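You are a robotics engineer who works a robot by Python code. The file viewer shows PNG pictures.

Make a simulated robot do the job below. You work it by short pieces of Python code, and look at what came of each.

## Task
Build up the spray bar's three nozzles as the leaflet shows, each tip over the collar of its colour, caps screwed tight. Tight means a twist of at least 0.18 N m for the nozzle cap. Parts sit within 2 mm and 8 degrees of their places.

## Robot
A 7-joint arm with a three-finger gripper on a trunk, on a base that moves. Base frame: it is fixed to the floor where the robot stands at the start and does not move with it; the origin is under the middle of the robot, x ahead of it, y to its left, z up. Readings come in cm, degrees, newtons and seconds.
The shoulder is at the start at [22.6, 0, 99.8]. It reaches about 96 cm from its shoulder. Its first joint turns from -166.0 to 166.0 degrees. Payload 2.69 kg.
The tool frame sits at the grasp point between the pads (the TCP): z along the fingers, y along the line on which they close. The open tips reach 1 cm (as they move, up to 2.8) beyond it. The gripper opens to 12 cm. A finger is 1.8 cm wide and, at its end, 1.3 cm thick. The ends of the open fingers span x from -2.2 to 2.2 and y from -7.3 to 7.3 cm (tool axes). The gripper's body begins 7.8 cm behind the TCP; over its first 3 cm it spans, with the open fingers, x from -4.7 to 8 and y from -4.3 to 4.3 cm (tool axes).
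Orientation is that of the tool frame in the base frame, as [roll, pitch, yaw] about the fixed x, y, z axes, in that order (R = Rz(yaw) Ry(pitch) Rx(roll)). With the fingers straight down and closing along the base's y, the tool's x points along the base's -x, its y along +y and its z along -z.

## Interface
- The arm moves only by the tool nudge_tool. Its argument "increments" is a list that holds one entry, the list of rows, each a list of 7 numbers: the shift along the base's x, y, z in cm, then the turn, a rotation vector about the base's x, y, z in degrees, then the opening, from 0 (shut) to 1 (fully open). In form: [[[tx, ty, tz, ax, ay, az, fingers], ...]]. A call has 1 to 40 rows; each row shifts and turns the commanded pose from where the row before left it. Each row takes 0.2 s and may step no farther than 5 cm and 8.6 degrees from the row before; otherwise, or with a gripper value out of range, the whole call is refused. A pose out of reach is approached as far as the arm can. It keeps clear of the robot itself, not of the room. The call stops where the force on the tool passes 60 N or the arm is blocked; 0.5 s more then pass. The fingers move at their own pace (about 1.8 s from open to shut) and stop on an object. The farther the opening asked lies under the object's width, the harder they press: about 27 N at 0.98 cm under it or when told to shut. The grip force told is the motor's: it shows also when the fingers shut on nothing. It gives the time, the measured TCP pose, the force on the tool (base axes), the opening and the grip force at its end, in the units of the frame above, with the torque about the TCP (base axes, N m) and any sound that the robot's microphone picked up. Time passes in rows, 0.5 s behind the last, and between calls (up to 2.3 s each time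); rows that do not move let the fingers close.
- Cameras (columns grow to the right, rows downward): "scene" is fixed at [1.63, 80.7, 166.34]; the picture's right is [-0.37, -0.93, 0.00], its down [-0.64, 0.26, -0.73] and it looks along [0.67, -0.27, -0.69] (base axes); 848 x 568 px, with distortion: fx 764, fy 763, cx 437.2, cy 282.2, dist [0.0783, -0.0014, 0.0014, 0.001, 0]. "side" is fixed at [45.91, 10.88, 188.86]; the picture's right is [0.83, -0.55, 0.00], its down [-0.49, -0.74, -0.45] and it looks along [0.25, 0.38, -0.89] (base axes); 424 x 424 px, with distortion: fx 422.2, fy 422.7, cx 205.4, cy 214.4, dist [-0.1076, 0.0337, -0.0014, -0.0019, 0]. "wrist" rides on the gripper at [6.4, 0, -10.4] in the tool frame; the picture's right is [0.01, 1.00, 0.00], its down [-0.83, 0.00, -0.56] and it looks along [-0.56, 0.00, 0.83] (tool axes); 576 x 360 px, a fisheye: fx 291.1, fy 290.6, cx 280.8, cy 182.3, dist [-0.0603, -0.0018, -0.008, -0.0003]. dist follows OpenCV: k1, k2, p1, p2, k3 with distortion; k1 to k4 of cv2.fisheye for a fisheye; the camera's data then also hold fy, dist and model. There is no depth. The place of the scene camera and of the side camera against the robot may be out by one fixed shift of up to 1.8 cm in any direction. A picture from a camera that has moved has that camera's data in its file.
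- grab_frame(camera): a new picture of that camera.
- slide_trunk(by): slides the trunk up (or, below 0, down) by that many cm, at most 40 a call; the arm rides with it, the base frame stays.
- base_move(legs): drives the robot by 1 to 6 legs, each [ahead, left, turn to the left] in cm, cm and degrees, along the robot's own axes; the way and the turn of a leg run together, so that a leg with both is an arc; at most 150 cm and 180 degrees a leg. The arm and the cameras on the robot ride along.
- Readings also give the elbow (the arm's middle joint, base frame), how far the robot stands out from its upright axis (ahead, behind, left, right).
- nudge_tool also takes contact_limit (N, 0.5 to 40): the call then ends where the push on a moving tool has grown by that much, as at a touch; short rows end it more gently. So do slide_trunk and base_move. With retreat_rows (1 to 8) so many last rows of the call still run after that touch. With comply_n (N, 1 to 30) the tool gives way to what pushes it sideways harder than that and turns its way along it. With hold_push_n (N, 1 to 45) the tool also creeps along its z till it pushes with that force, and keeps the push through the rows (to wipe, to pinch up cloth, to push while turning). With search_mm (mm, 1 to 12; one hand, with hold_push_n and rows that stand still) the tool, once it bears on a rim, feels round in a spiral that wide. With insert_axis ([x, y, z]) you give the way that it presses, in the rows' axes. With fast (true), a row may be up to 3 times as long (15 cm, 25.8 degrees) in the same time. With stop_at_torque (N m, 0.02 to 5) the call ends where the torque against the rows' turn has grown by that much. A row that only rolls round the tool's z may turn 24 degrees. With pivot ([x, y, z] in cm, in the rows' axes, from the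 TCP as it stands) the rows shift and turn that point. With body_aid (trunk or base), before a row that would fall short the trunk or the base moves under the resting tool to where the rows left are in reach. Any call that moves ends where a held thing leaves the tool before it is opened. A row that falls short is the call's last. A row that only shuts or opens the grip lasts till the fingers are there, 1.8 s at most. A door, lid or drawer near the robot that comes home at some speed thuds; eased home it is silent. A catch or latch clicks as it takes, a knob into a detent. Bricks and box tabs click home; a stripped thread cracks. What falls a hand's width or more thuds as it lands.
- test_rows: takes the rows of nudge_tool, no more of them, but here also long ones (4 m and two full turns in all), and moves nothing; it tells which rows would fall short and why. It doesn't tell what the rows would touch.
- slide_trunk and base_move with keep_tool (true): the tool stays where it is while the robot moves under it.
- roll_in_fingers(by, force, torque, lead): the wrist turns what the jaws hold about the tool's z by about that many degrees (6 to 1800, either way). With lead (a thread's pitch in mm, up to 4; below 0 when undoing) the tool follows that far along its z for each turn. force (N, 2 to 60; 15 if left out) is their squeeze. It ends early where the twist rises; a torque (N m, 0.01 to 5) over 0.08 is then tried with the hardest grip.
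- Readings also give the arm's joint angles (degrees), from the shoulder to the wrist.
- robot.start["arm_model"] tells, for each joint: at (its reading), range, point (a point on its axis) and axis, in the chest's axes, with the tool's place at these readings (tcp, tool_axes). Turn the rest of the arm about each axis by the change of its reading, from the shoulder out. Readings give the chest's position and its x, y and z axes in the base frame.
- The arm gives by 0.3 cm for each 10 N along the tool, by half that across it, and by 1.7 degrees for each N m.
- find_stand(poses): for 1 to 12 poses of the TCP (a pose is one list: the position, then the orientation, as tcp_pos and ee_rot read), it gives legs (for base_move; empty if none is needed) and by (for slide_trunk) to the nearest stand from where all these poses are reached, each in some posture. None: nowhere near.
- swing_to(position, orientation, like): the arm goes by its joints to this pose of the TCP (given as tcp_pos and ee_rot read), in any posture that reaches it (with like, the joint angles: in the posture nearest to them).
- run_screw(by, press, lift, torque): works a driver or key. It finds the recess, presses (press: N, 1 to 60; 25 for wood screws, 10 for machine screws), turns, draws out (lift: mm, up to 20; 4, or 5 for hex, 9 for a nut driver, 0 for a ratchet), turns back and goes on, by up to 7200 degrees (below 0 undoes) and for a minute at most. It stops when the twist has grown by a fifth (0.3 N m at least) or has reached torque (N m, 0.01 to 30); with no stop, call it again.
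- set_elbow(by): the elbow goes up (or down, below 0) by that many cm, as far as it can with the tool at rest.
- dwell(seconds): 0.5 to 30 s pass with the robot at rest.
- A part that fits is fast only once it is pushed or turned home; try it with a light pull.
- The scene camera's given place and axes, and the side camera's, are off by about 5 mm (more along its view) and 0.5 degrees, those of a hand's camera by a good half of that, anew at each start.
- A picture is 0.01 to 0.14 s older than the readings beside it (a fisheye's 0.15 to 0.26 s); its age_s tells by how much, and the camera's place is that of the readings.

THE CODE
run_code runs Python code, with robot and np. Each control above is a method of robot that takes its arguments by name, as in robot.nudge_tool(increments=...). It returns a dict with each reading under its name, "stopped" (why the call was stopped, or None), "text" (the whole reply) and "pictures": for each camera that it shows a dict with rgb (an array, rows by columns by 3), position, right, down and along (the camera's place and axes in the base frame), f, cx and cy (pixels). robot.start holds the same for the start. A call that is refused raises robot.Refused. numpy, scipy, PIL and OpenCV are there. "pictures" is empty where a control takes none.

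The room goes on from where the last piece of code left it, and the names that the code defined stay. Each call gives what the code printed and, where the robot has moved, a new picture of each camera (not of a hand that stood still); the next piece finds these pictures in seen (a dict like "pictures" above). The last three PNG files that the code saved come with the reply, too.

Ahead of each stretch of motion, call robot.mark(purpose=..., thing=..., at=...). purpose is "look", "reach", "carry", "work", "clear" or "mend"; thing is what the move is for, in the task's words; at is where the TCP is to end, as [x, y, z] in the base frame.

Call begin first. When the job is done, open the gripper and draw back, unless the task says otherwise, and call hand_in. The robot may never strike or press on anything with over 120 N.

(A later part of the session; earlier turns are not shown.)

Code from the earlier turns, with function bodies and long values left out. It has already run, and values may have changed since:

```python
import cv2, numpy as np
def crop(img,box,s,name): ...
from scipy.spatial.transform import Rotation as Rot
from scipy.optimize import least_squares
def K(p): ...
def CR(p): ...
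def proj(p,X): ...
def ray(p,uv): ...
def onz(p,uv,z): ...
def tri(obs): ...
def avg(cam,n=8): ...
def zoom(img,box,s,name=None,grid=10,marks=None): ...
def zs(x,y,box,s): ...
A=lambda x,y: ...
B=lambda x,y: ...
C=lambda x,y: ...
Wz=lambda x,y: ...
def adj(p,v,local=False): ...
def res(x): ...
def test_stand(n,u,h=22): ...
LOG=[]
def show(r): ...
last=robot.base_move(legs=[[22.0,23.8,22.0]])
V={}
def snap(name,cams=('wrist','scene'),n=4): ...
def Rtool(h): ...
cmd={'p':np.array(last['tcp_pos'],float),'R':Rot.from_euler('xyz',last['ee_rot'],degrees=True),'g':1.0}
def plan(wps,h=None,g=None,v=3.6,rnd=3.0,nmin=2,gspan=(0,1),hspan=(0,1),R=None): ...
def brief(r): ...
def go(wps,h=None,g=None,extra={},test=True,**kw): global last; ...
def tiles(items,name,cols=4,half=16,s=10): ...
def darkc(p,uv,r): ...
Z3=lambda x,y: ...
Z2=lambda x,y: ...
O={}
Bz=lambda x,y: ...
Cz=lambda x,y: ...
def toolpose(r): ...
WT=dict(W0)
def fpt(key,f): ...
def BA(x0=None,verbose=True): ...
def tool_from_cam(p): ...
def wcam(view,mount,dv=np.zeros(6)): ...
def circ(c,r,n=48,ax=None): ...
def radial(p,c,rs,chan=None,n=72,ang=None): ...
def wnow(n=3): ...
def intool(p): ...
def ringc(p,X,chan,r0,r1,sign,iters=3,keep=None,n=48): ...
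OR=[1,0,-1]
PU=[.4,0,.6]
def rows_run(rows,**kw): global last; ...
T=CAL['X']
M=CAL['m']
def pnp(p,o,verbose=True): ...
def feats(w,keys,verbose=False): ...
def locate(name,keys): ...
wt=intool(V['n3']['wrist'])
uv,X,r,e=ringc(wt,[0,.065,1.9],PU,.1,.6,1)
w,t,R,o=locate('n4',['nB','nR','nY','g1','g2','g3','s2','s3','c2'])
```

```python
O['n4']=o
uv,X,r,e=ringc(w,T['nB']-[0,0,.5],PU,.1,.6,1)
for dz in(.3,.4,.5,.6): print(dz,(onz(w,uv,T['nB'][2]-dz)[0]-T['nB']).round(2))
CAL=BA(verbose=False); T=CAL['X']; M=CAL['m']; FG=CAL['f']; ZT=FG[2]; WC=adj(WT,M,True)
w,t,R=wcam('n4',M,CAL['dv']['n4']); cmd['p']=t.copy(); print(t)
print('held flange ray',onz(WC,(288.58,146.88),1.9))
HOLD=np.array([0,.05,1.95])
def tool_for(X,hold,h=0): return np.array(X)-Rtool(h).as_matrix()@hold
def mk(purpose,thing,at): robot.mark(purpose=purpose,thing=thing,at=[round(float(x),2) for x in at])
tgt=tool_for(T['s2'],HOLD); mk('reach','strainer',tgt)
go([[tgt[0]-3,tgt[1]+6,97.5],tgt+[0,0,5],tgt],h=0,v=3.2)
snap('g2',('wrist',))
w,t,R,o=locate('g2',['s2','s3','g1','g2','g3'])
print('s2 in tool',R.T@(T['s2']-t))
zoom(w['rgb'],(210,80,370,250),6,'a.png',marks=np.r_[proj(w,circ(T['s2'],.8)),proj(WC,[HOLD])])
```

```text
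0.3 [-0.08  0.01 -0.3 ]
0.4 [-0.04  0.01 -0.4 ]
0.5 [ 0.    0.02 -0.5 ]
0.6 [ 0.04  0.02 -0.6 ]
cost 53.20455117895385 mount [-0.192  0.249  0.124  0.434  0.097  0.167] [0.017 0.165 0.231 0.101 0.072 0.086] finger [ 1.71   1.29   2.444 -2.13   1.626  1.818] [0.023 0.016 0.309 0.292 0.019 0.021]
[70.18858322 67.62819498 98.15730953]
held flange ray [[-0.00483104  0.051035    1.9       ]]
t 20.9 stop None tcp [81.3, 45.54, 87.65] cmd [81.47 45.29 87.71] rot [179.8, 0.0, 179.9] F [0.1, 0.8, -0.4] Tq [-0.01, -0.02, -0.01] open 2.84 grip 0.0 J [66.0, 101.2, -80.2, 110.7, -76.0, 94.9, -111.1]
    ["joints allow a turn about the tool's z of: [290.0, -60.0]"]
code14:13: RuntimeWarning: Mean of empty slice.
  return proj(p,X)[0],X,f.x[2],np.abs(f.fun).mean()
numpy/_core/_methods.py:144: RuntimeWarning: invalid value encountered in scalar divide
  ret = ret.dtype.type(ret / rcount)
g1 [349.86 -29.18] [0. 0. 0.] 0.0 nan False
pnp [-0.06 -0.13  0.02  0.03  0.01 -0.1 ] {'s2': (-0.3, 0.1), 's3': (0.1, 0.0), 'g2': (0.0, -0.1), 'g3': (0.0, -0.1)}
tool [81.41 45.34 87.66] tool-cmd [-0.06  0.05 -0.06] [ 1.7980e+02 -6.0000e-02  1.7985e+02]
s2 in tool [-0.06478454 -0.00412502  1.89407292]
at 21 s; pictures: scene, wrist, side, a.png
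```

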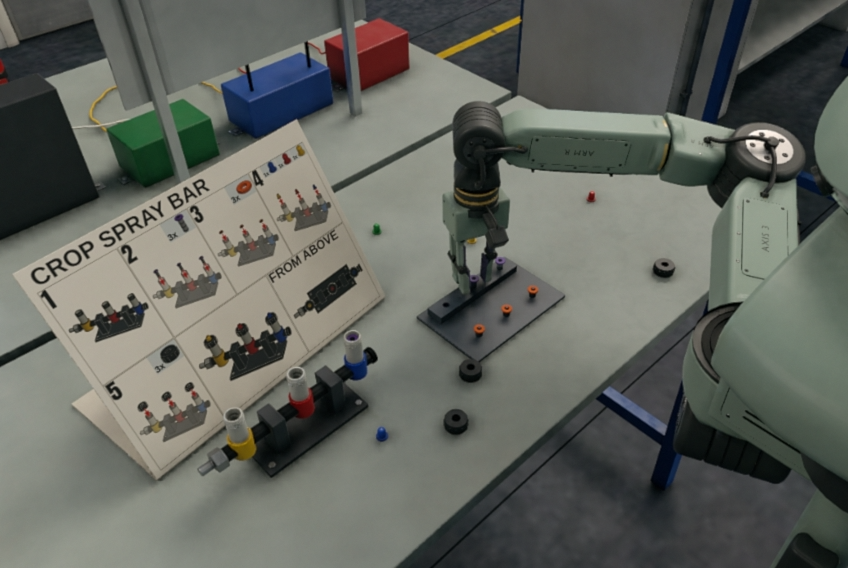

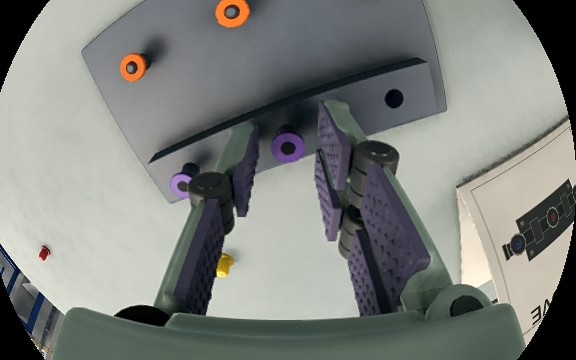

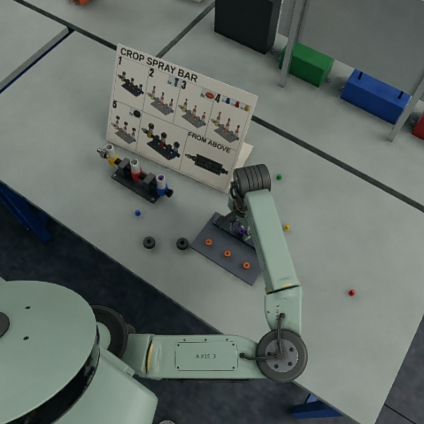

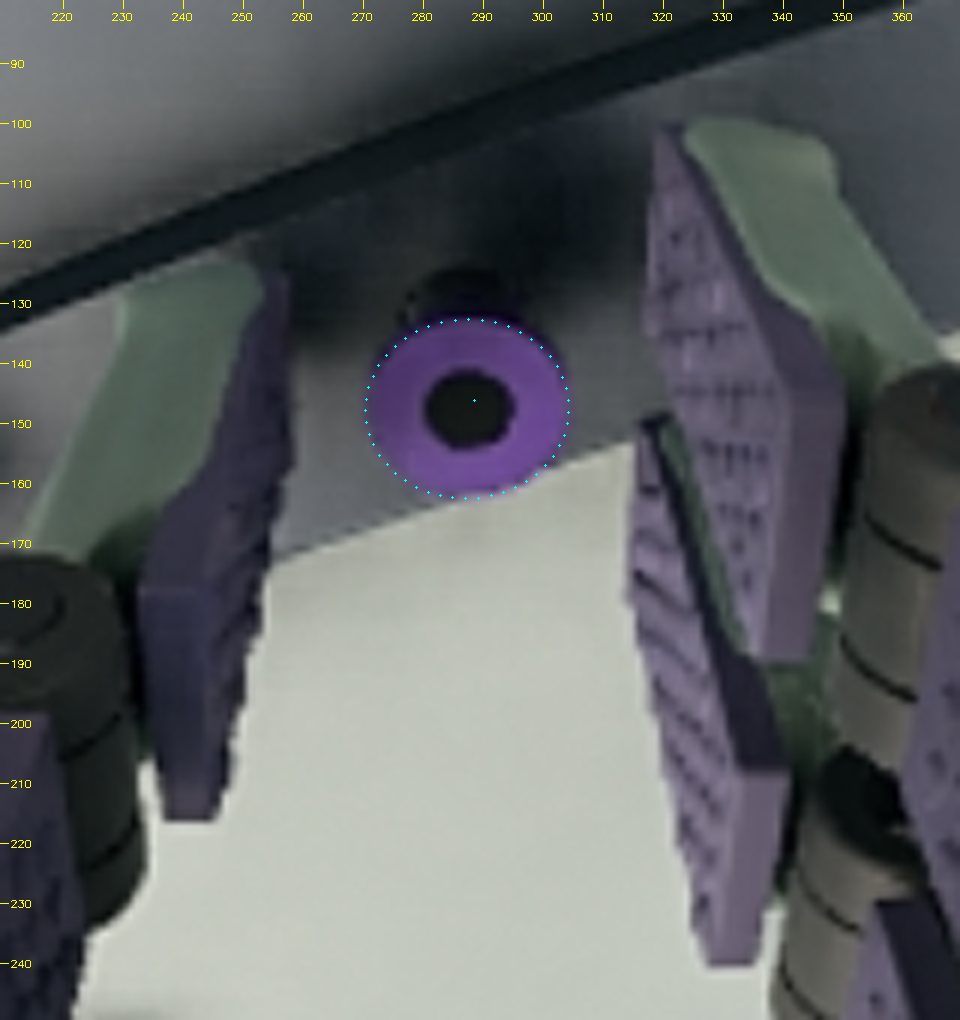

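```python
import warnings; warnings.filterwarnings('ignore')
def close_on(d,gs):
    rows_run([list(d)+[0,0,0,gs[0]]]+[[0,0,0,0,0,0,g] for g in gs[1:]])
d=R@(R.T@(T['s2']-t)-HOLD); cmd['p']=t.copy()
close_on(d,[.19,.145,.11,.0875])
assert 1.3<last['opening']<1.6
N=T['nR']; tg=tool_for(N,np.array([0,.05,4.95])); mk('carry','strainer into the red nozzle',tg-[0,0,2.4])
p0=cmd['p'].copy()
go([p0+[0,0,7],[72.5,64,100.3],tg+[0,0,2.6],tg],v=3.3)
snap('n5',('wrist','scene'))
w,t,R,o=locate('n5',['nB','nY','g1','g2','g3','s3','c2','c1'])
print('nR in tool',R.T@(N-t))
wt=intool(V['n5']['wrist']); uv,X,r,e=ringc(wt,[0,.065,1.95],PU,.1,.6,1); print(uv,X,r,e)
zoom(w['rgb'],(250,90,330,170),12,'a.png',marks=proj(w,circ(N,.89)))
zoom(V['n5']['scene']['rgb'],(250,320,340,410),10,'b.png')
```

```text
t 22.1 stop None tcp [81.33, 45.32, 87.72] cmd [81.47 45.28 87.71] rot [179.8, 0.0, 179.9] F [0.0, 0.2, -0.3] Tq [0.01, 0.0, 0.0] open 1.52 grip 9.2 J [66.1, 101.2, -80.1, 110.6, -75.9, 95.0, -111.3]
    ['mean force: [-0.02, -0.14, -0.13]', "joints allow a turn about the tool's z of: [290.0, -60.0]"]
t 25.4 stop None tcp [66.71, 76.08, 97.92] cmd [66.81 76.04 97.95] rot [179.8, 0.0, 179.9] F [-0.6, -0.5, -0.2] Tq [0.03, 0.0, 0.0] open 1.52 grip 8.9 J [18.9, 114.4, -80.5, 92.2, -65.0, 97.7, -80.3]
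    ["joints allow a turn about the tool's z of: [250.0, -90.0]"]
g2 [ 43.35 167.76] [-0.15  0.63  0.  ] 0.265 0.018 False
g3 [ 29.69 181.  ] [-0.2   0.65  0.  ] 0.252 0.02 False
s3 [ 48.54 221.53] [-0.29  0.64  0.  ] 0.304 0.044 False
pnp [-0.06 -0.04  0.42 -0.03  0.04 -0.  ] {'nB': (-0.0, -0.0), 'nY': (0.1, 0.0), 'g1': (0.1, -0.0), 'c2': (-0.0, -0.1), 'c1': (-0.1, 0.1)}
tool [66.84 76.03 98.4 ] tool-cmd [ 0.03 -0.01  0.45] [-1.7994e+02  1.0000e-02  1.7981e+02]
nR in tool [0.02952748 0.06687642 5.40231313]
[288.48927764 146.01803584] [0.01550772 0.04734612 1.95      ] 0.3406665740584291 0.0045025511522157015
at 25 s; pictures: scene, wrist, side, a.png, b.png
```

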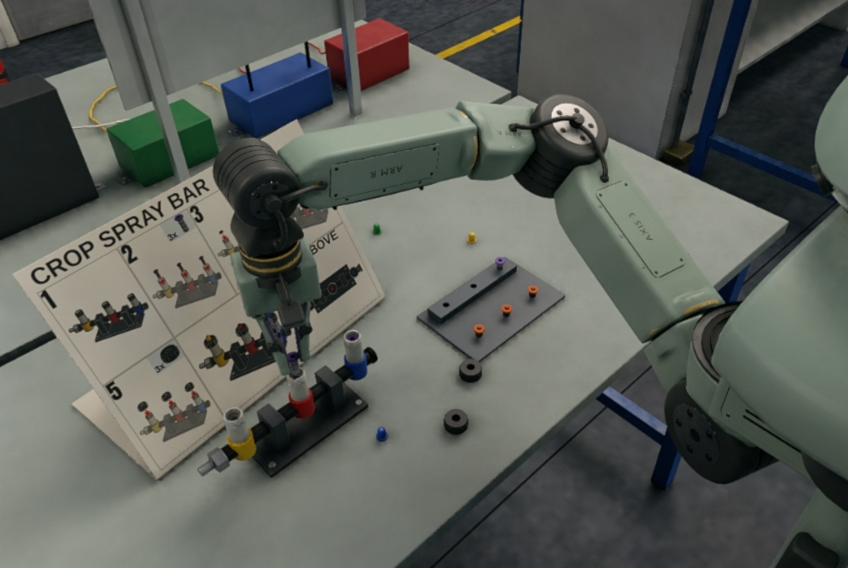

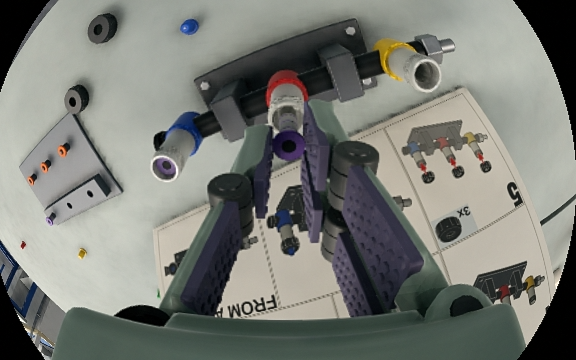

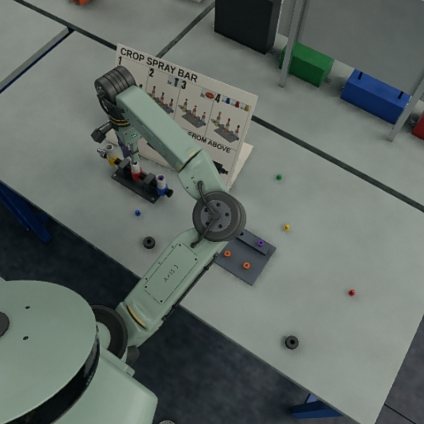

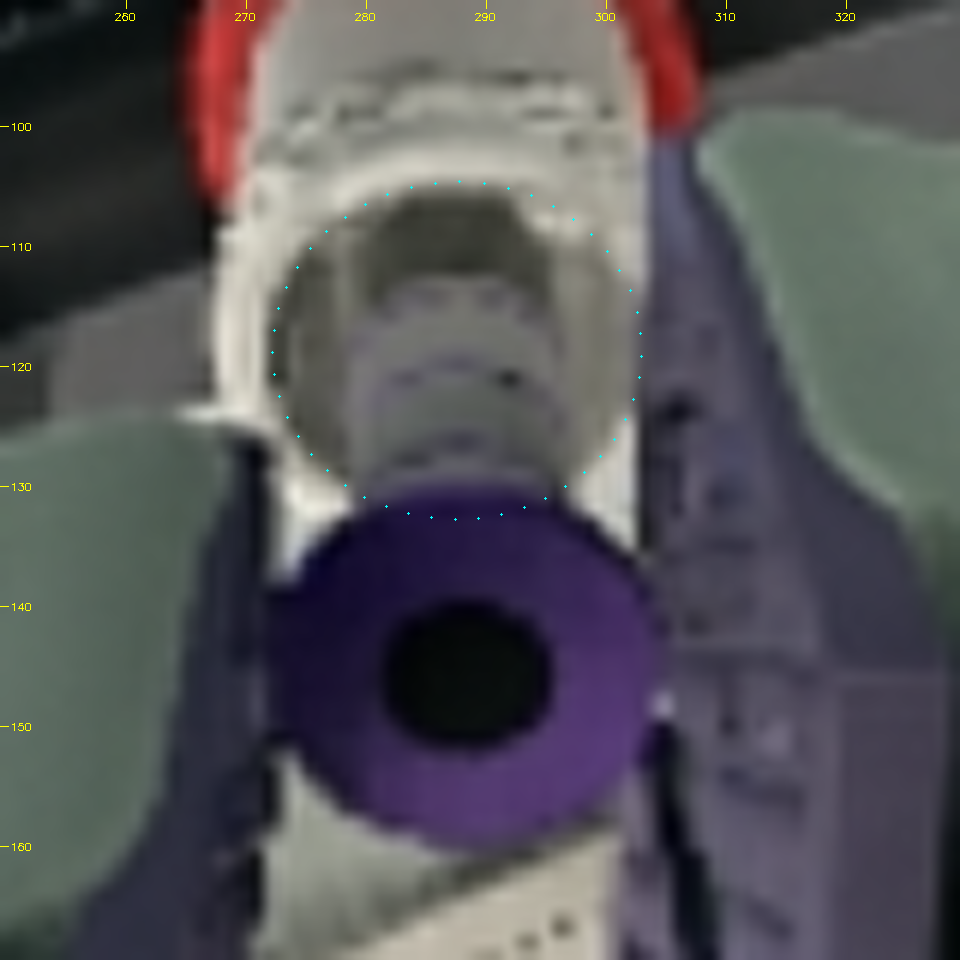

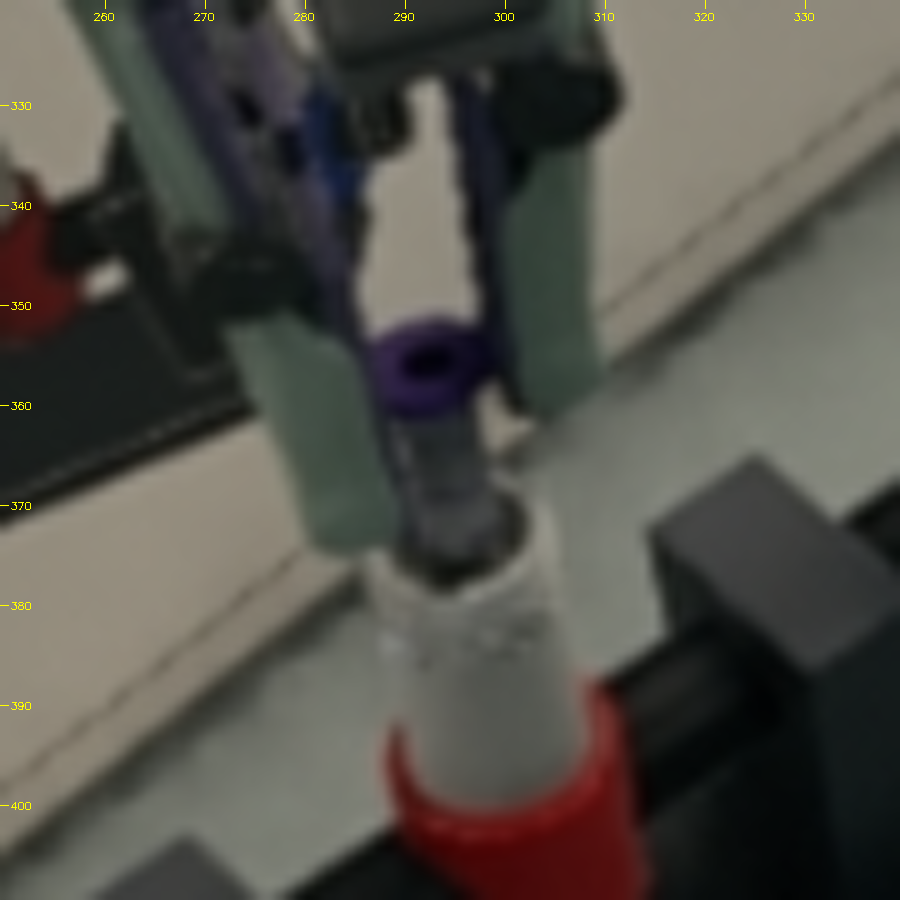

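```python
snap('n5b',('wrist','scene'))
print(V['n5b']['wrist']['position'],V['n5']['wrist']['position'],V['n5b']['wrist']['age_s'])
w,t,R,o=locate('n5b',['nB','nY','g1','g2','g3','s3','c2','c1'])
print('nR in tool',R.T@(N-t))
uvs=darkc(V['n5b']['scene'],(292.2,355.6),2.6); Xs,e=tri([(CAL['S'],uvs),(w,uv)]); print('held flange',Xs,R.T@(Xs-t),e)
for c,r in LOG: print(c.round(2),r['tcp_pos'],r['chest position'],r['trunk travel left (down, up)'],r['robot x, y, heading'],r['chest axes'][2])
```

```text
[ 60.34  75.98 108.27] [ 60.34  75.98 108.27] 0.169
g2 [ 43.34 167.78] [-0.14  0.63  0.  ] 0.269 0.018 False
g3 [ 29.67 181.  ] [-0.2   0.65  0.  ] 0.258 0.018 False
s3 [ 48.54 221.53] [-0.29  0.64  0.  ] 0.304 0.044 False
pnp [-0.06 -0.04  0.42 -0.02  0.04  0.  ] {'nB': (-0.0, -0.0), 'nY': (0.1, -0.0), 'g1': (0.1, -0.0), 'c2': (-0.0, -0.1), 'c1': (-0.1, 0.1)}
tool [66.84 76.03 98.41] tool-cmd [ 0.03 -0.01  0.45] [-1.7994e+02  1.0000e-02  1.7981e+02]
nR in tool [0.02952379 0.06741755 5.40318865]
held flange [67.08025677 76.02494927 95.90950498] [-0.23939014 -0.00406165  2.49637973] [array([-0.6, -0. ]), array([-1.4, -0.4])]
[ 60.   62.  103.5] [60.08, 62.21, 103.44] [28.11, 31.14, 99.82] [-57.5, 3.8] [16.42, 25.97, 22.5] [0.0001, 0.0, 1.0]
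[78.4 51.2 91.3] [78.23, 51.34, 91.27] [28.05, 31.15, 99.74] [-57.5, 3.8] [16.42, 25.97, 22.5] [0.0, 0.0, 1.0]
[79.27 50.74 87.93] [79.23, 50.92, 87.95] [28.05, 31.15, 99.74] [-57.5, 3.8] [16.42, 25.97, 22.5] [0.0, 0.0, 1.0]
[79.19 50.69 87.83] [79.03, 50.8, 87.71] [28.05, 31.15, 99.74] [-57.5, 3.8] [16.42, 25.97, 22.5] [0.0, 0.0, 1.0]
[70.29 67.57 99.  ] [70.08, 67.63, 98.79] [28.01, 31.13, 99.85] [-57.5, 3.8] [16.42, 25.97, 22.5] [0.0, 0.0, 1.0]
[70.26 67.76 96.98] [70.26, 67.76, 96.98] [28.02, 31.14, 99.84] [-57.5, 3.9] [16.42, 25.97, 22.5] [0.0001, 0.0, 1.0]
[70.04 67.68 95.58] [70.04, 67.68, 95.58] [28.01, 31.13, 99.84] [-57.5, 3.9] [16.42, 25.97, 22.5] [0.0, 0.0, 1.0]
[70.22 67.68 98.06] [70.04, 67.7, 98.32] [28.0, 31.13, 99.84] [-57.5, 3.9] [16.42, 25.97, 22.5] [-0.0001, 0.0, 1.0]
[81.47 45.29 87.71] [81.3, 45.54, 87.65] [28.03, 31.08, 99.62] [-57.5, 3.9] [16.42, 25.97, 22.5] [0.0, 0.0, 1.0]
[81.47 45.28 87.71] [81.33, 45.32, 87.72] [28.03, 31.08, 99.62] [-57.5, 3.9] [16.42, 25.97, 22.5] [0.0, 0.0, 1.0]
[66.81 76.04 97.95] [66.71, 76.08, 97.92] [28.07, 31.16, 99.74] [-57.5, 3.9] [16.42, 25.97, 22.5] [0.0001, -0.0001, 1.0]
at 25 s; pictures: none, as the robot has not moved
```

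```python
last=robot.dwell(seconds=.5); brief(last)
snap('n5c',('wrist','scene'))
print(V['n5c']['wrist']['position'],V['n5c']['wrist']['age_s'])
w,t,R,o=locate('n5c',['nB','nY','g1','g2','g3','s3','c2','c1'])
print('nR in tool',R.T@(N-t))
uvs=darkc(V['n5c']['scene'],(292.2,355.6),2.6); Xs,e=tri([(CAL['S'],uvs),(w,uv)]); print('held flange',uvs,Xs,R.T@(Xs-t),e)
zoom(w['rgb'],(250,90,330,170),12,'a.png',marks=proj(w,circ(N,.89)))
```

```text
t 25.9 stop None tcp [66.71, 76.09, 97.94] cmd [66.81 76.04 97.95] rot [179.8, 0.0, 179.9] F [-0.3, 0.6, 0.8] Tq [-0.04, 0.0, -0.01] open 1.52 grip 8.8 J [18.9, 114.4, -80.4, 92.2, -65.0, 97.7, -80.3]
    ['mean force: [-0.38, 0.22, -0.17]']
[ 60.33  75.98 108.29] 0.181
g3 [ 28.44 182.66] [0.11 0.02 0.  ] 0.252 0.026 False
s3 [ 47.1  223.07] [ 0.11 -0.05  0.  ] 0.336 0.034 False
pnp [-0.05 -0.12  0.03  0.11  0.06 -0.01] {'nB': (-0.1, -0.1), 'nY': (0.0, 0.0), 'g1': (0.1, -0.2), 'g2': (0.1, 0.1), 'c2': (-0.0, -0.0), 'c1': (-0.1, 0.0)}
tool [66.85 75.96 98.04] tool-cmd [ 0.03 -0.08  0.08] [ 1.7990e+02 -1.0000e-02  1.7981e+02]
nR in tool [0.03453626 0.12162817 5.03392796]
held flange [292.8        356.07764706] [66.82169502 75.99670512 96.09212083] [0.02486935 0.02940487 1.94423312] [array([-0.2, -0. ]), array([-0.4, -0.1])]
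at 26 s; pictures: scene, wrist, side, a.png
```

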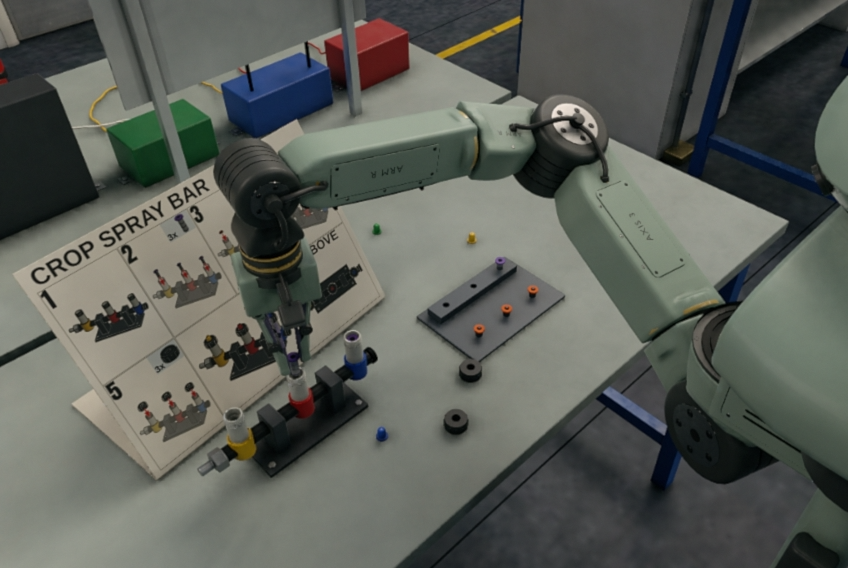

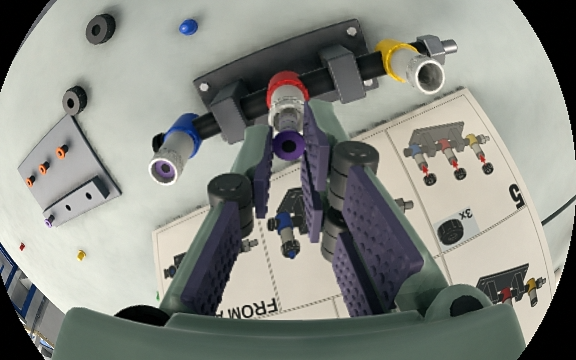

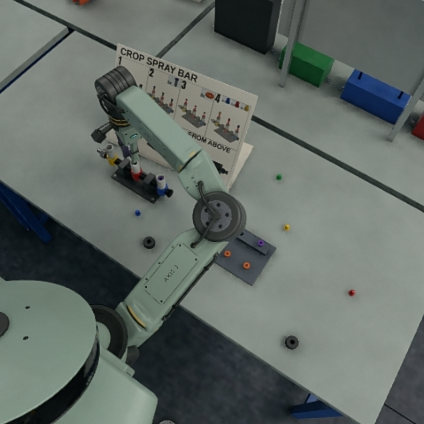

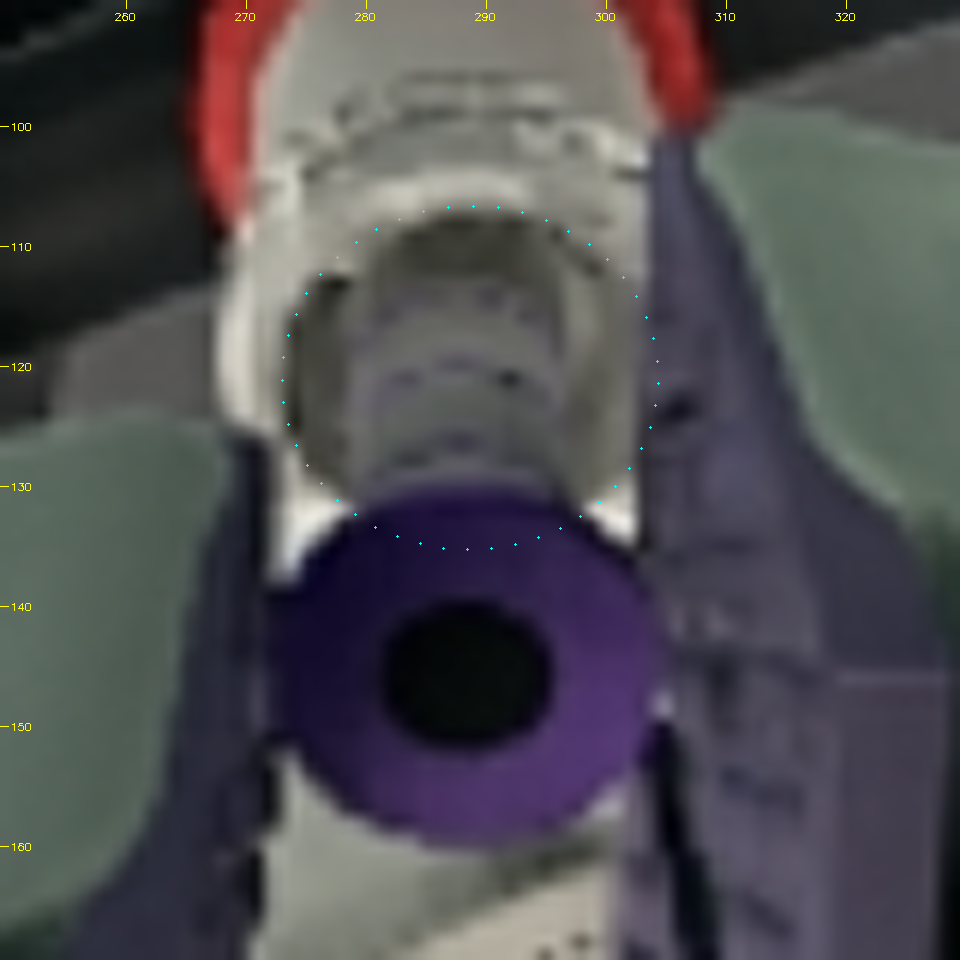

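```python
cmd['p']=t.copy(); G=.0875
rows_run([[.03,.07,-.2,0,0,0,G]]+[[0,0,-.35,0,0,0,G]]*5+[[0,0,-.25,0,0,0,G],[0,0,-.15,0,0,0,G],[0,0,-.08,0,0,0,G],[0,0,0,0,0,0,G]],contact_limit=3)
snap('n6',('wrist','scene'))
w,t,R,o=locate('n6',['nB','nY','g1','g2','c2','c1'])
print('nR in tool',R.T@(N-t))
wt=intool(V['n6']['wrist']); uv,X,r,e=ringc(wt,[0,.065,1.95],PU,.1,.6,1); print(uv,X,r,e)
zoom(w['rgb'],(250,100,330,180),10,'a.png',marks=proj(w,circ(N,.89)))
```

```text
t 28.1 stop None tcp [66.69, 76.18, 95.54] cmd [66.88 76.03 95.61] rot [-179.9, 0.0, 179.9] F [-0.8, -1.6, 0.3] Tq [-0.03, 0.03, 0.02] open 1.46 grip 8.4 J [18.9, 112.7, -82.1, 93.9, -66.6, 95.8, -79.6]
    ["joints allow a turn about the tool's z of: [250.0, -90.0]"]
pnp [ 0.04 -0.11 -0.01  0.14  0.01  0.01] {'nB': (-0.1, 0.0), 'nY': (0.0, 0.0), 'g1': (0.2, 0.1), 'g2': (-0.1, -0.1), 'c2': (0.1, -0.1), 'c1': (-0.1, 0.1)}
tool [66.89 76.08 95.61] tool-cmd [0.01 0.05 0.01] [ 1.7992e+02 -7.0000e-02  1.7982e+02]
nR in tool [0.07024466 0.00631506 2.60961361]
[288.45726677 146.35665922] [-0.00259637  0.04618275  1.95      ] 0.3460596961439337 0.004445680491901378
at 28 s; pictures: scene, wrist, side, a.png
```

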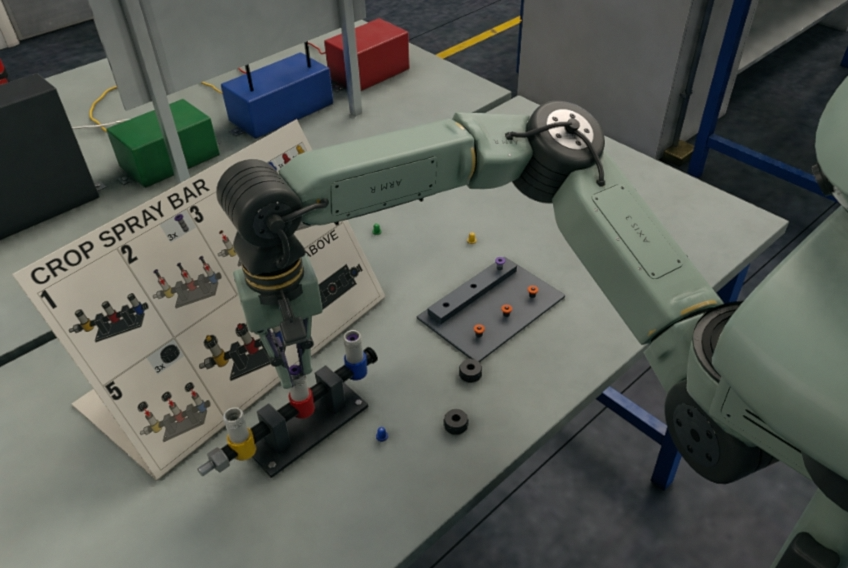

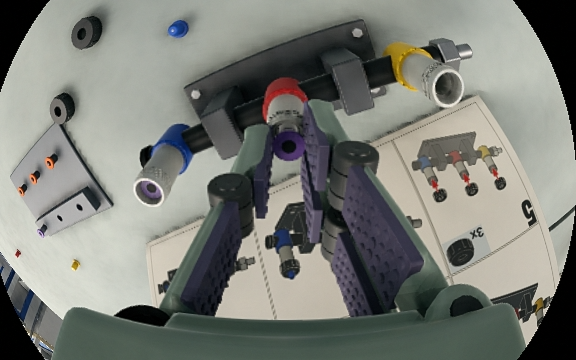

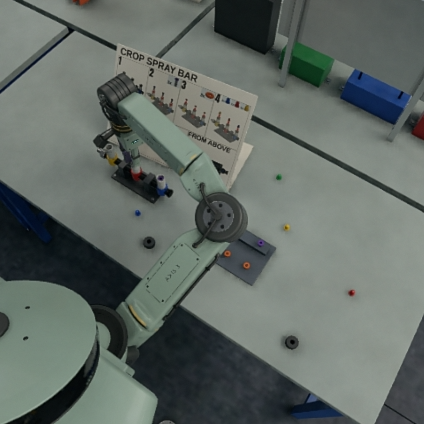

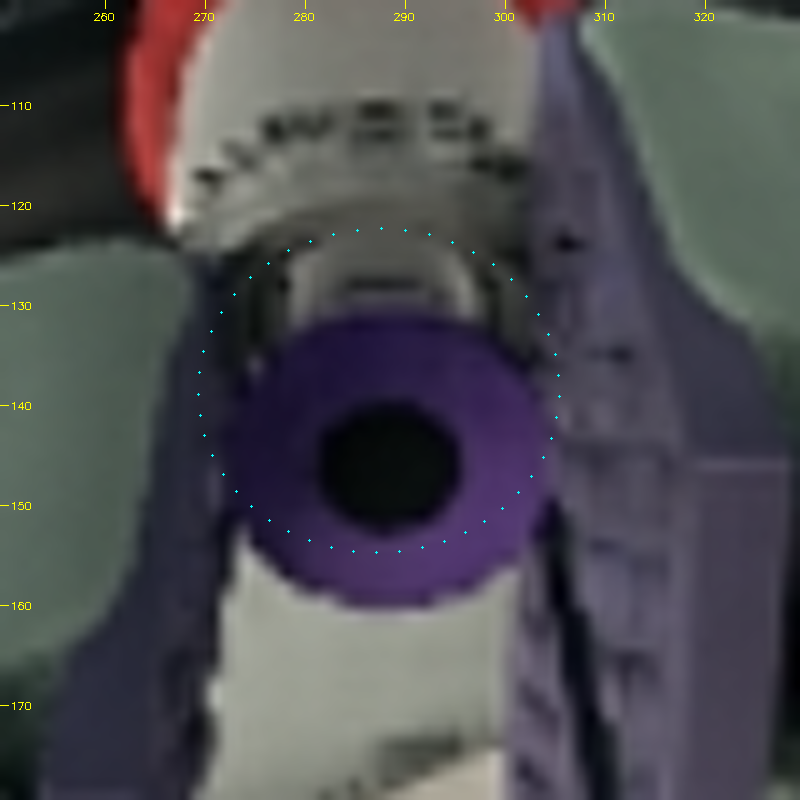

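```python
def go(wps,h=None,g=None,extra={},test=True,pre=None,settle=True,**kw):
    global last
    pre=[[float(x) for x in r] for r in (pre or [])]; save=dict(cmd)
    if pre: cmd['p']=cmd['p']+np.array(pre)[:,:3].sum(0); cmd['g']=pre[-1][6]
    rows,p,R,g1=plan(wps,h,g,**kw)
    if settle:
        l=np.array(rows[-1]); rows[-1]=[float(x) for x in np.r_[l[:6]*.75,g1]]; rows.append([float(x) for x in np.r_[l[:6]*.25,g1]]); rows.append([0,0,0,0,0,0,float(g1)])
    rows=pre+rows
    if test:
        t=robot.test_rows(increments=[rows])['text']
        if 'every row is in reach' not in t: cmd.update(save); raise RuntimeError(t)
    last=robot.nudge_tool(increments=[rows],**extra)
    cmd.update(p=p,R=R,g=g1)
    if last['stopped']: cmd['p']=np.array(last['tcp_pos'],float)
    brief(last); LOG.append((cmd['p'].copy(),{k:v for k,v in last.items() if k!='pictures'}))
    return last
cmd['p']=t.copy()
mk('clear','strainer',t+[0,0,.5])
rows_run([[-.05,-.04,0,0,0,0,.125],[0,0,.03,0,0,0,.17],[0,0,.05,0,0,0,.22]])
tgt=tool_for(T['s3'],HOLD); mk('reach','strainer',tgt)
p0=cmd['p'].copy()
go([p0+[0,0,3.2],[75,58,98.3],tgt+[0,0,5.5],tgt],h=0,g=.24,v=3.5)
snap('g3',('wrist','scene'))
w,t,R,o=locate('g3',['s3','g2','g3'])
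print('s3 in tool',R.T@(T['s3']-t))
zoom(w['rgb'],(210,80,370,250),5,'a.png',marks=np.r_[proj(w,circ(T['s3'],.8)),proj(WC,[HOLD])])
zoom(V['g3']['scene']['rgb'],(210,320,380,440),8,'b.png')
```

```text
t 29.4 stop None tcp [66.79, 76.16, 95.69] cmd [66.84 76.04 95.69] rot [-179.9, 0.0, 179.9] F [-1.0, -0.4, -0.1] Tq [0.0, 0.01, 0.04] open 2.61 grip 0.0 J [18.8, 112.8, -82.0, 93.7, -66.5, 96.0, -79.6]
    ["joints allow a turn about the tool's z of: [250.0, -90.0]"]
t 33.1 stop None tcp [83.49, 39.71, 87.79] cmd [83.7  39.74 87.72] rot [179.8, 0.3, 179.9] F [0.2, 0.5, 0.0] Tq [-0.01, 0.03, 0.02] open 2.85 grip 0.0 J [72.1, 99.8, -79.9, 108.6, -77.7, 96.0, -119.3]
    ["joints allow a turn about the tool's z of: [180.0, -50.0]"]
g2 [351.66 -27.41] [0. 0. 0.] 0.0 nan False
pnp [-0.    0.01 -0.07  0.02 -0.01 -0.08] {'s3': (-0.1, 0.0), 'g3': (0.1, -0.0)}
tool [83.62 39.8  87.75] tool-cmd [-0.08  0.06  0.03] [179.76   0.36 179.82]
s3 in tool [-0.06354564 -0.02190315  1.98220143]
at 33 s; pictures: scene, wrist, side, a.png, b.png
```

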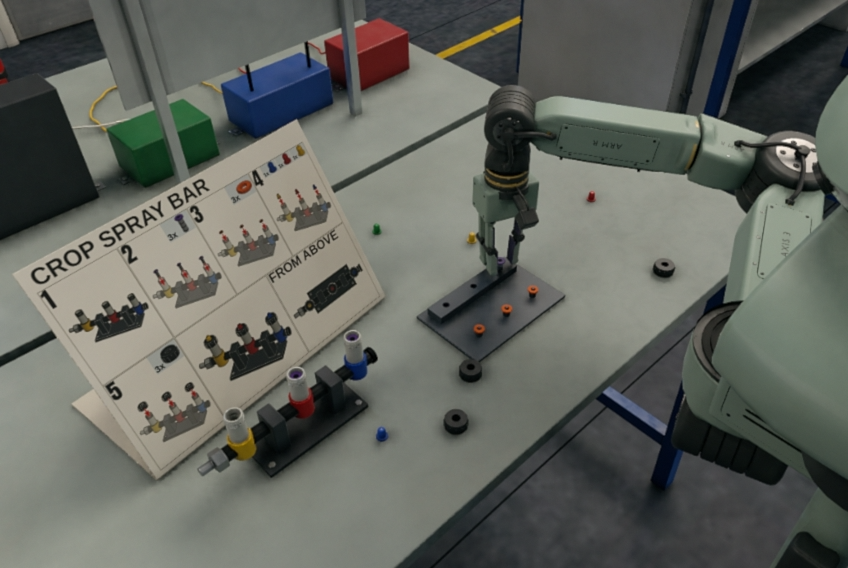

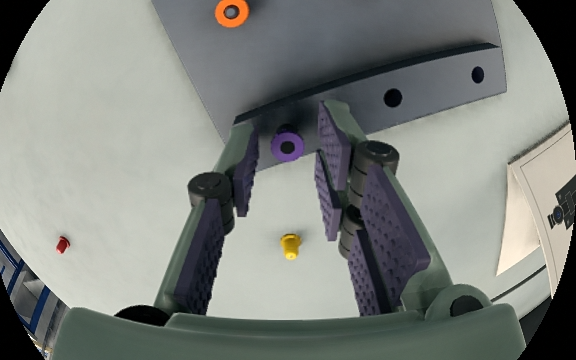

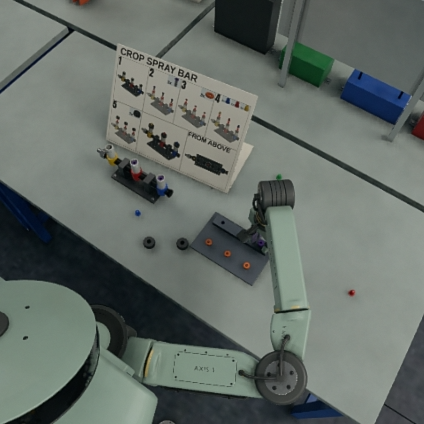

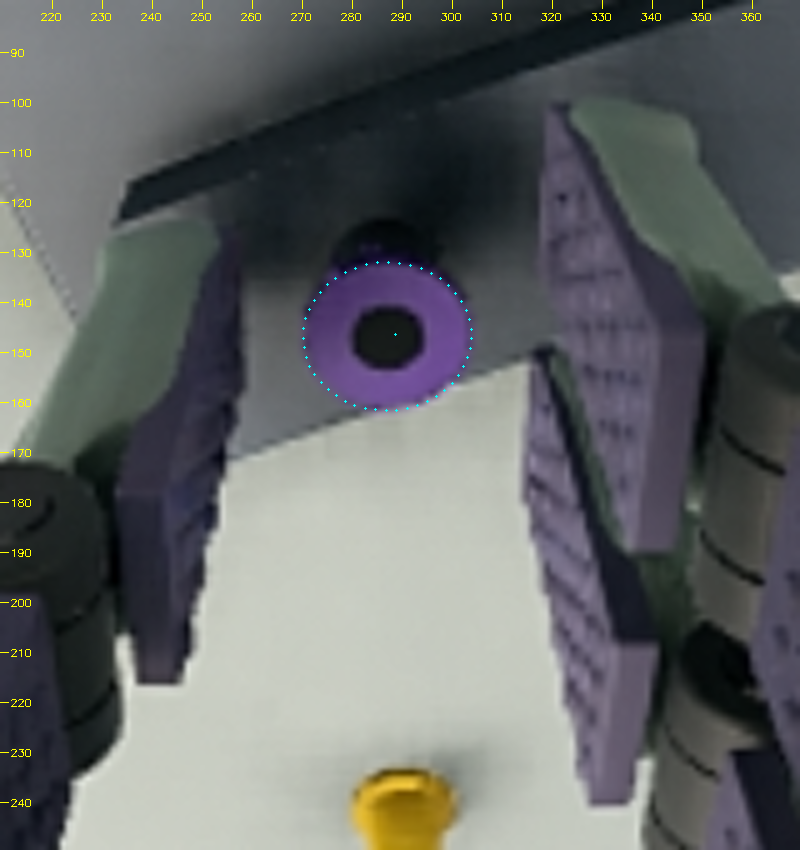

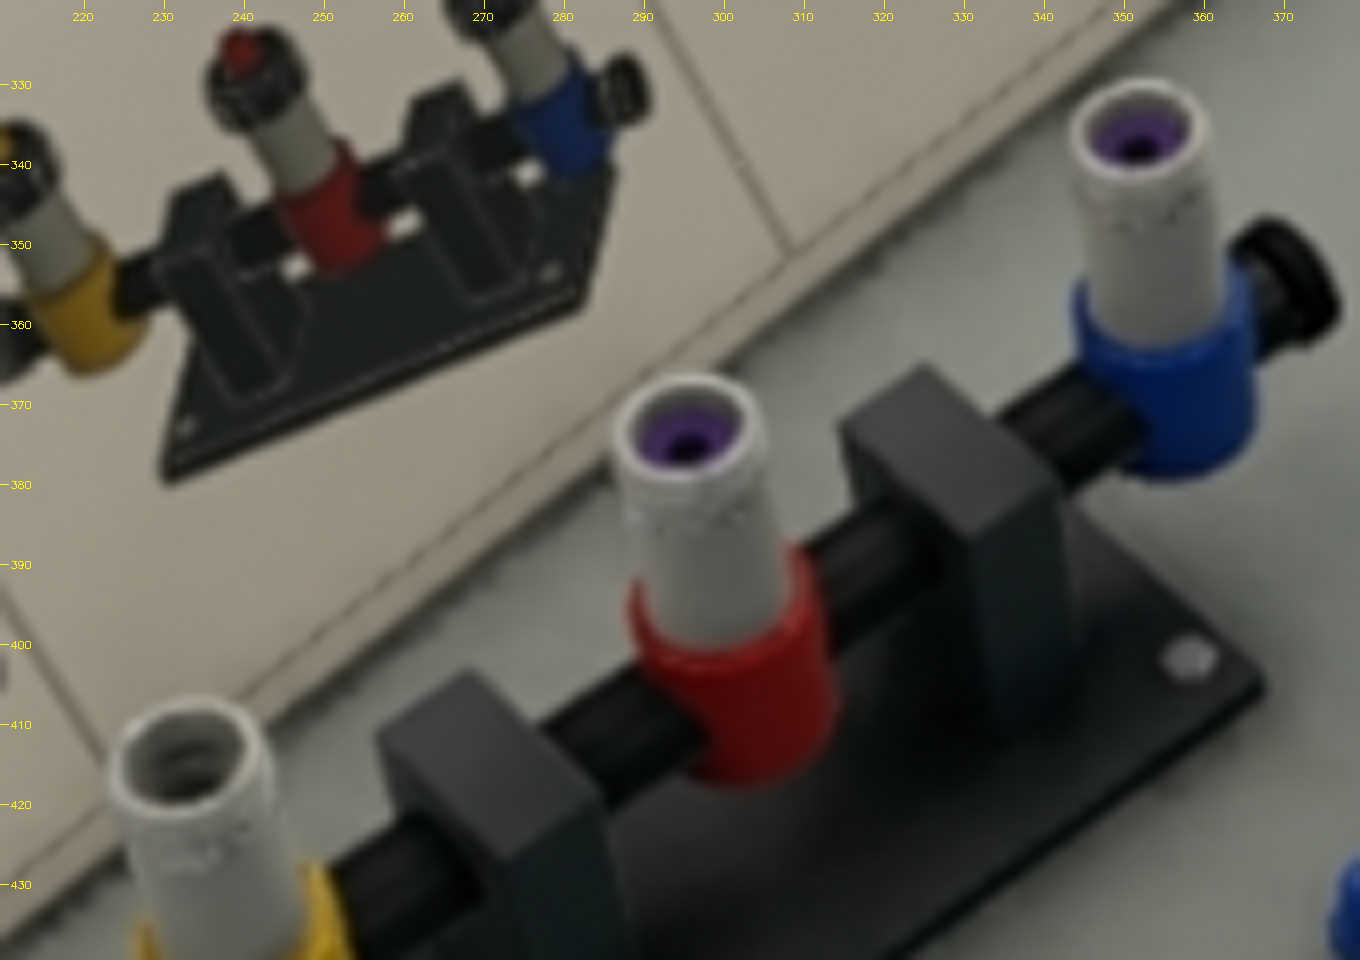

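```python
d=R@(R.T@(T['s3']-t)-HOLD); cmd['p']=t.copy()
close_on(d,[.19,.145,.11,.0875])
assert 1.3<last['opening']<1.6
N=T['nY']; tg=tool_for(N,np.array([0,.05,4.95])); mk('carry','strainer into the yellow nozzle',tg-[0,0,2.4])
p0=cmd['p'].copy()
go([p0+[0,0,7],[73,63,100.5],tg+[0,0,2.6],tg],v=3.5)
snap('n7',('wrist','scene'))
w,t,R,o=locate('n7',['nB','nR','c2','c1'])
print('nY in tool',R.T@(N-t))
wt=intool(V['n7']['wrist']); uv,X,r,e=ringc(wt,[0,.065,1.95],PU,.1,.6,1); print(uv,X,r,e)
zoom(w['rgb'],(250,90,330,170),12,'a.png',marks=proj(w,circ(N,.89)))
zoom(V['n7']['scene']['rgb'],(190,360,280,450),10,'b.png')
```

```text
t 34.3 stop None tcp [83.46, 39.64, 87.75] cmd [83.69 39.73 87.72] rot [179.8, 0.3, 179.9] F [-0.4, -0.2, -0.4] Tq [0.03, -0.02, 0.01] open 1.47 grip 9.0 J [72.1, 99.8, -79.9, 108.4, -77.7, 96.0, -119.5]
    ['mean force: [0.28, 0.2, -0.07]', "joints allow a turn about the tool's z of: [180.0, -50.0]"]
t 38.6 stop None tcp [63.46, 84.36, 98.05] cmd [63.44 84.39 97.95] rot [179.9, -0.1, 179.9] F [-0.2, 0.0, -0.3] Tq [-0.01, -0.02, 0.04] open 1.47 grip 9.0 J [3.4, 114.8, -85.8, 78.9, -66.2, 98.2, -79.2]
    ["joints allow a turn about the tool's z of: [250.0, -90.0]"]
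pnp [-0.14 -0.05 -0.03 -0.   -0.01  0.01] {'nB': (-0.1, 0.1), 'nR': (0.0, -0.1), 'c2': (0.1, -0.1), 'c1': (0.0, 0.2)}
tool [63.53 84.37 98.18] tool-cmd [ 0.09 -0.02  0.23] [ 1.7982e+02 -8.0000e-02  1.7985e+02]
nY in tool [0.08451675 0.05383926 5.17957739]
[288.42212776 146.80817878] [-0.02676437  0.04498698  1.95      ] 0.34921113560929173 0.004429689798780834
at 39 s; pictures: scene, wrist, side, a.png, b.png
```

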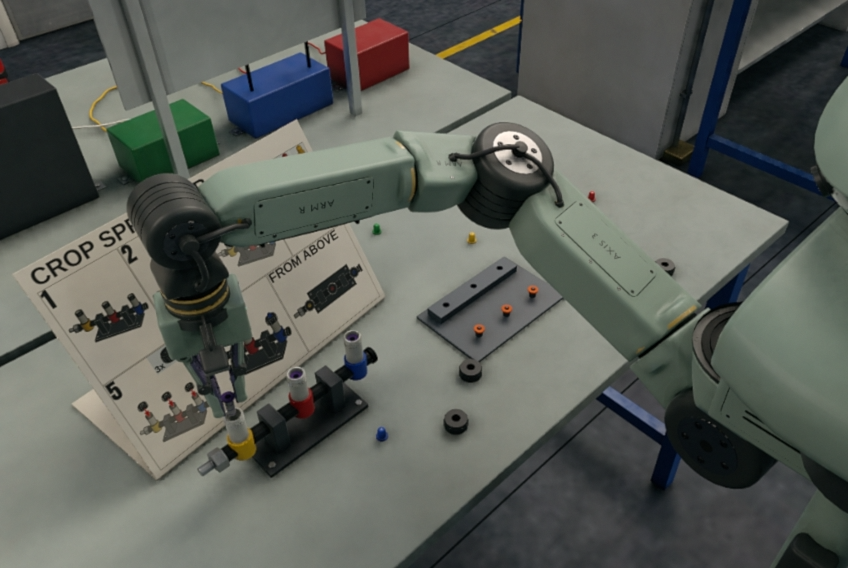

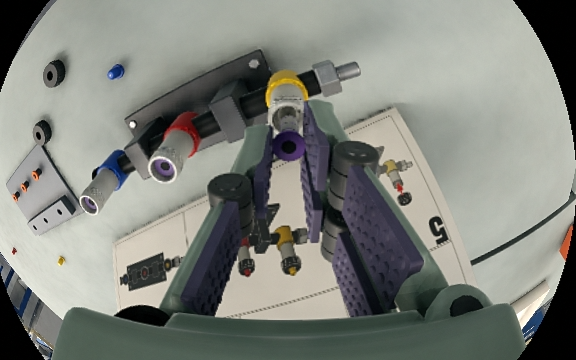

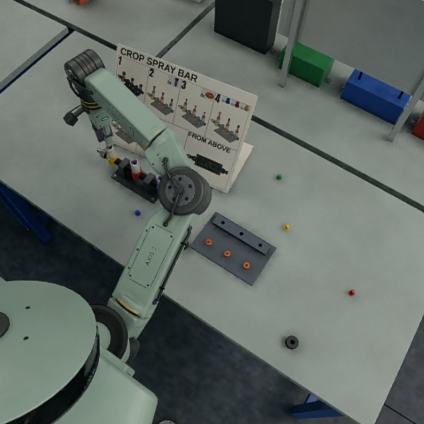

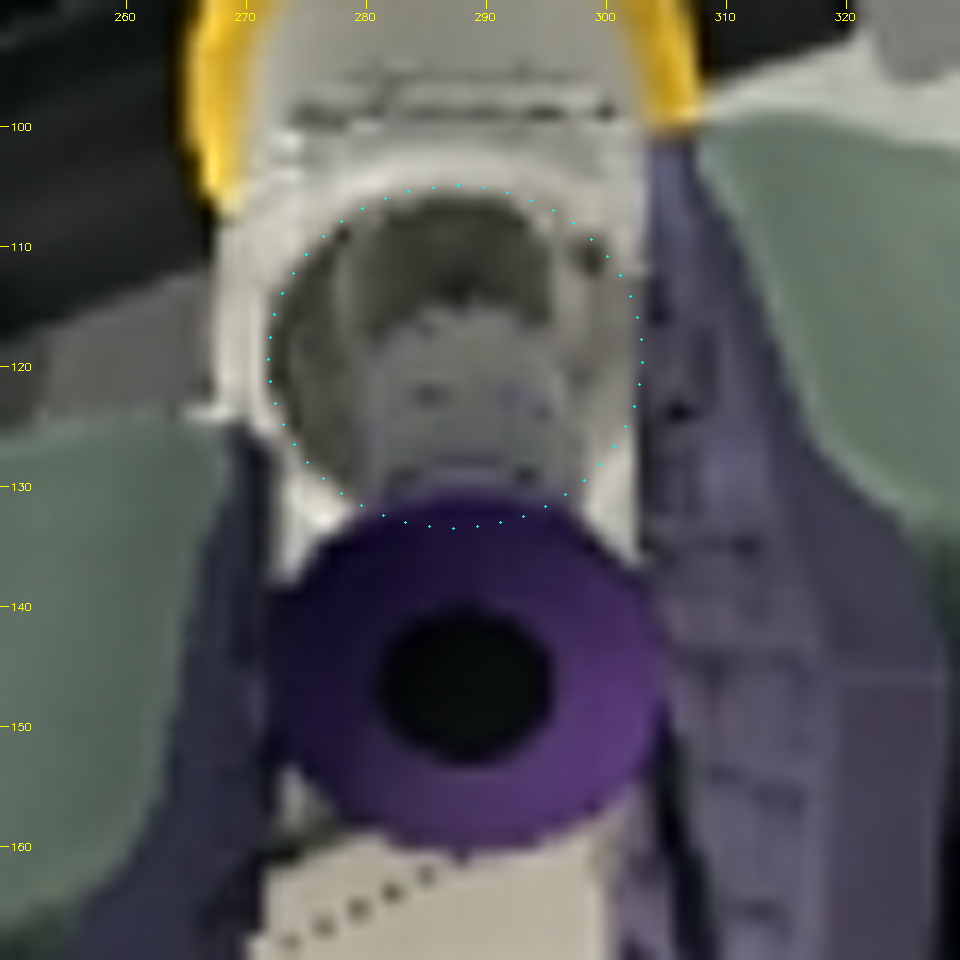

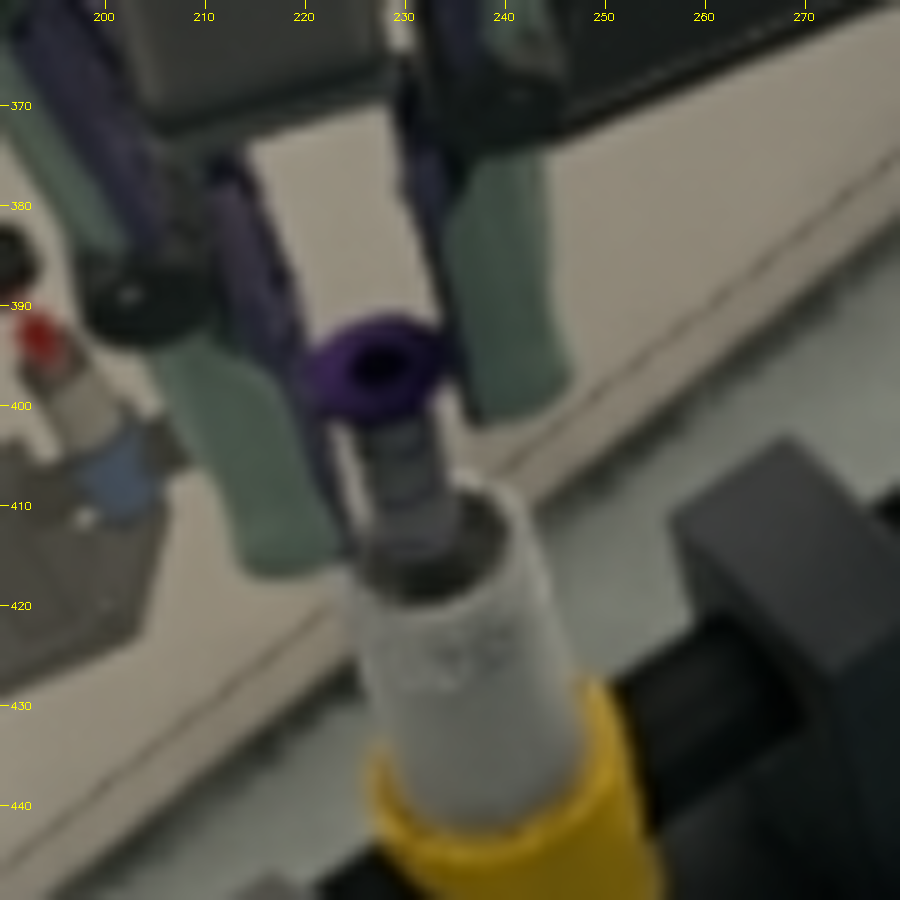

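```python
cmd['p']=t.copy()
rows_run([[-.11,-.04,-.2,0,0,0,G]]+[[0,0,-.37,0,0,0,G]]*5+[[0,0,-.27,0,0,0,G],[0,0,-.15,0,0,0,G],[0,0,-.08,0,0,0,G],[0,0,0,0,0,0,G]],contact_limit=3)
snap('n8',('wrist','scene'))
w,t,R,o=locate('n8',['nB','nR','c2','c1'])
print('nY in tool',R.T@(N-t))
wt=intool(V['n8']['wrist']); uv,X,r,e=ringc(wt,[0,.065,1.95],PU,.1,.6,1); print(uv,X,r,e)
zoom(w['rgb'],(250,100,330,180),10,'a.png',marks=proj(w,circ(N,.89)))
```

```text
t 41.1 stop stopped in row 10: the force on the tool changed by as much as was asked; the commanded pose now lies on the row's line, as far along as the tool got tcp [63.21, 84.34, 95.53] cmd [63.21 84.34 95.53] rot [179.9, -0.1, 179.9] F [0.3, 0.7, 1.1] Tq [0.01, -0.02, -0.04] open 1.47 grip 8.5 J [4.1, 113.1, -86.9, 81.7, -67.4, 95.9, -78.0]
    ["joints allow a turn about the tool's z of: [250.0, -90.0]", "stopped in row 10: the force on the tool changed by as much as was asked; the commanded pose now lies on the row's line, as far along as the tool got"]
pnp [ 0.07  0.01  0.07  0.02 -0.04 -0.  ] {'nB': (-0.2, 0.1), 'nR': (0.1, 0.0), 'c2': (0.1, -0.1), 'c1': (0.1, 0.1)}
tool [63.39 84.29 95.63] tool-cmd [ 0.18 -0.05  0.1 ] [ 1.7986e+02 -1.2000e-01  1.7986e+02]
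nY in tool [-0.05278221  0.13772441  2.63080213]
[288.47129591 146.89876257] [-0.03158707  0.04740905  1.95      ] 0.3511881515021332 0.005256297087933935
at 41 s; pictures: scene, wrist, side, a.png
```

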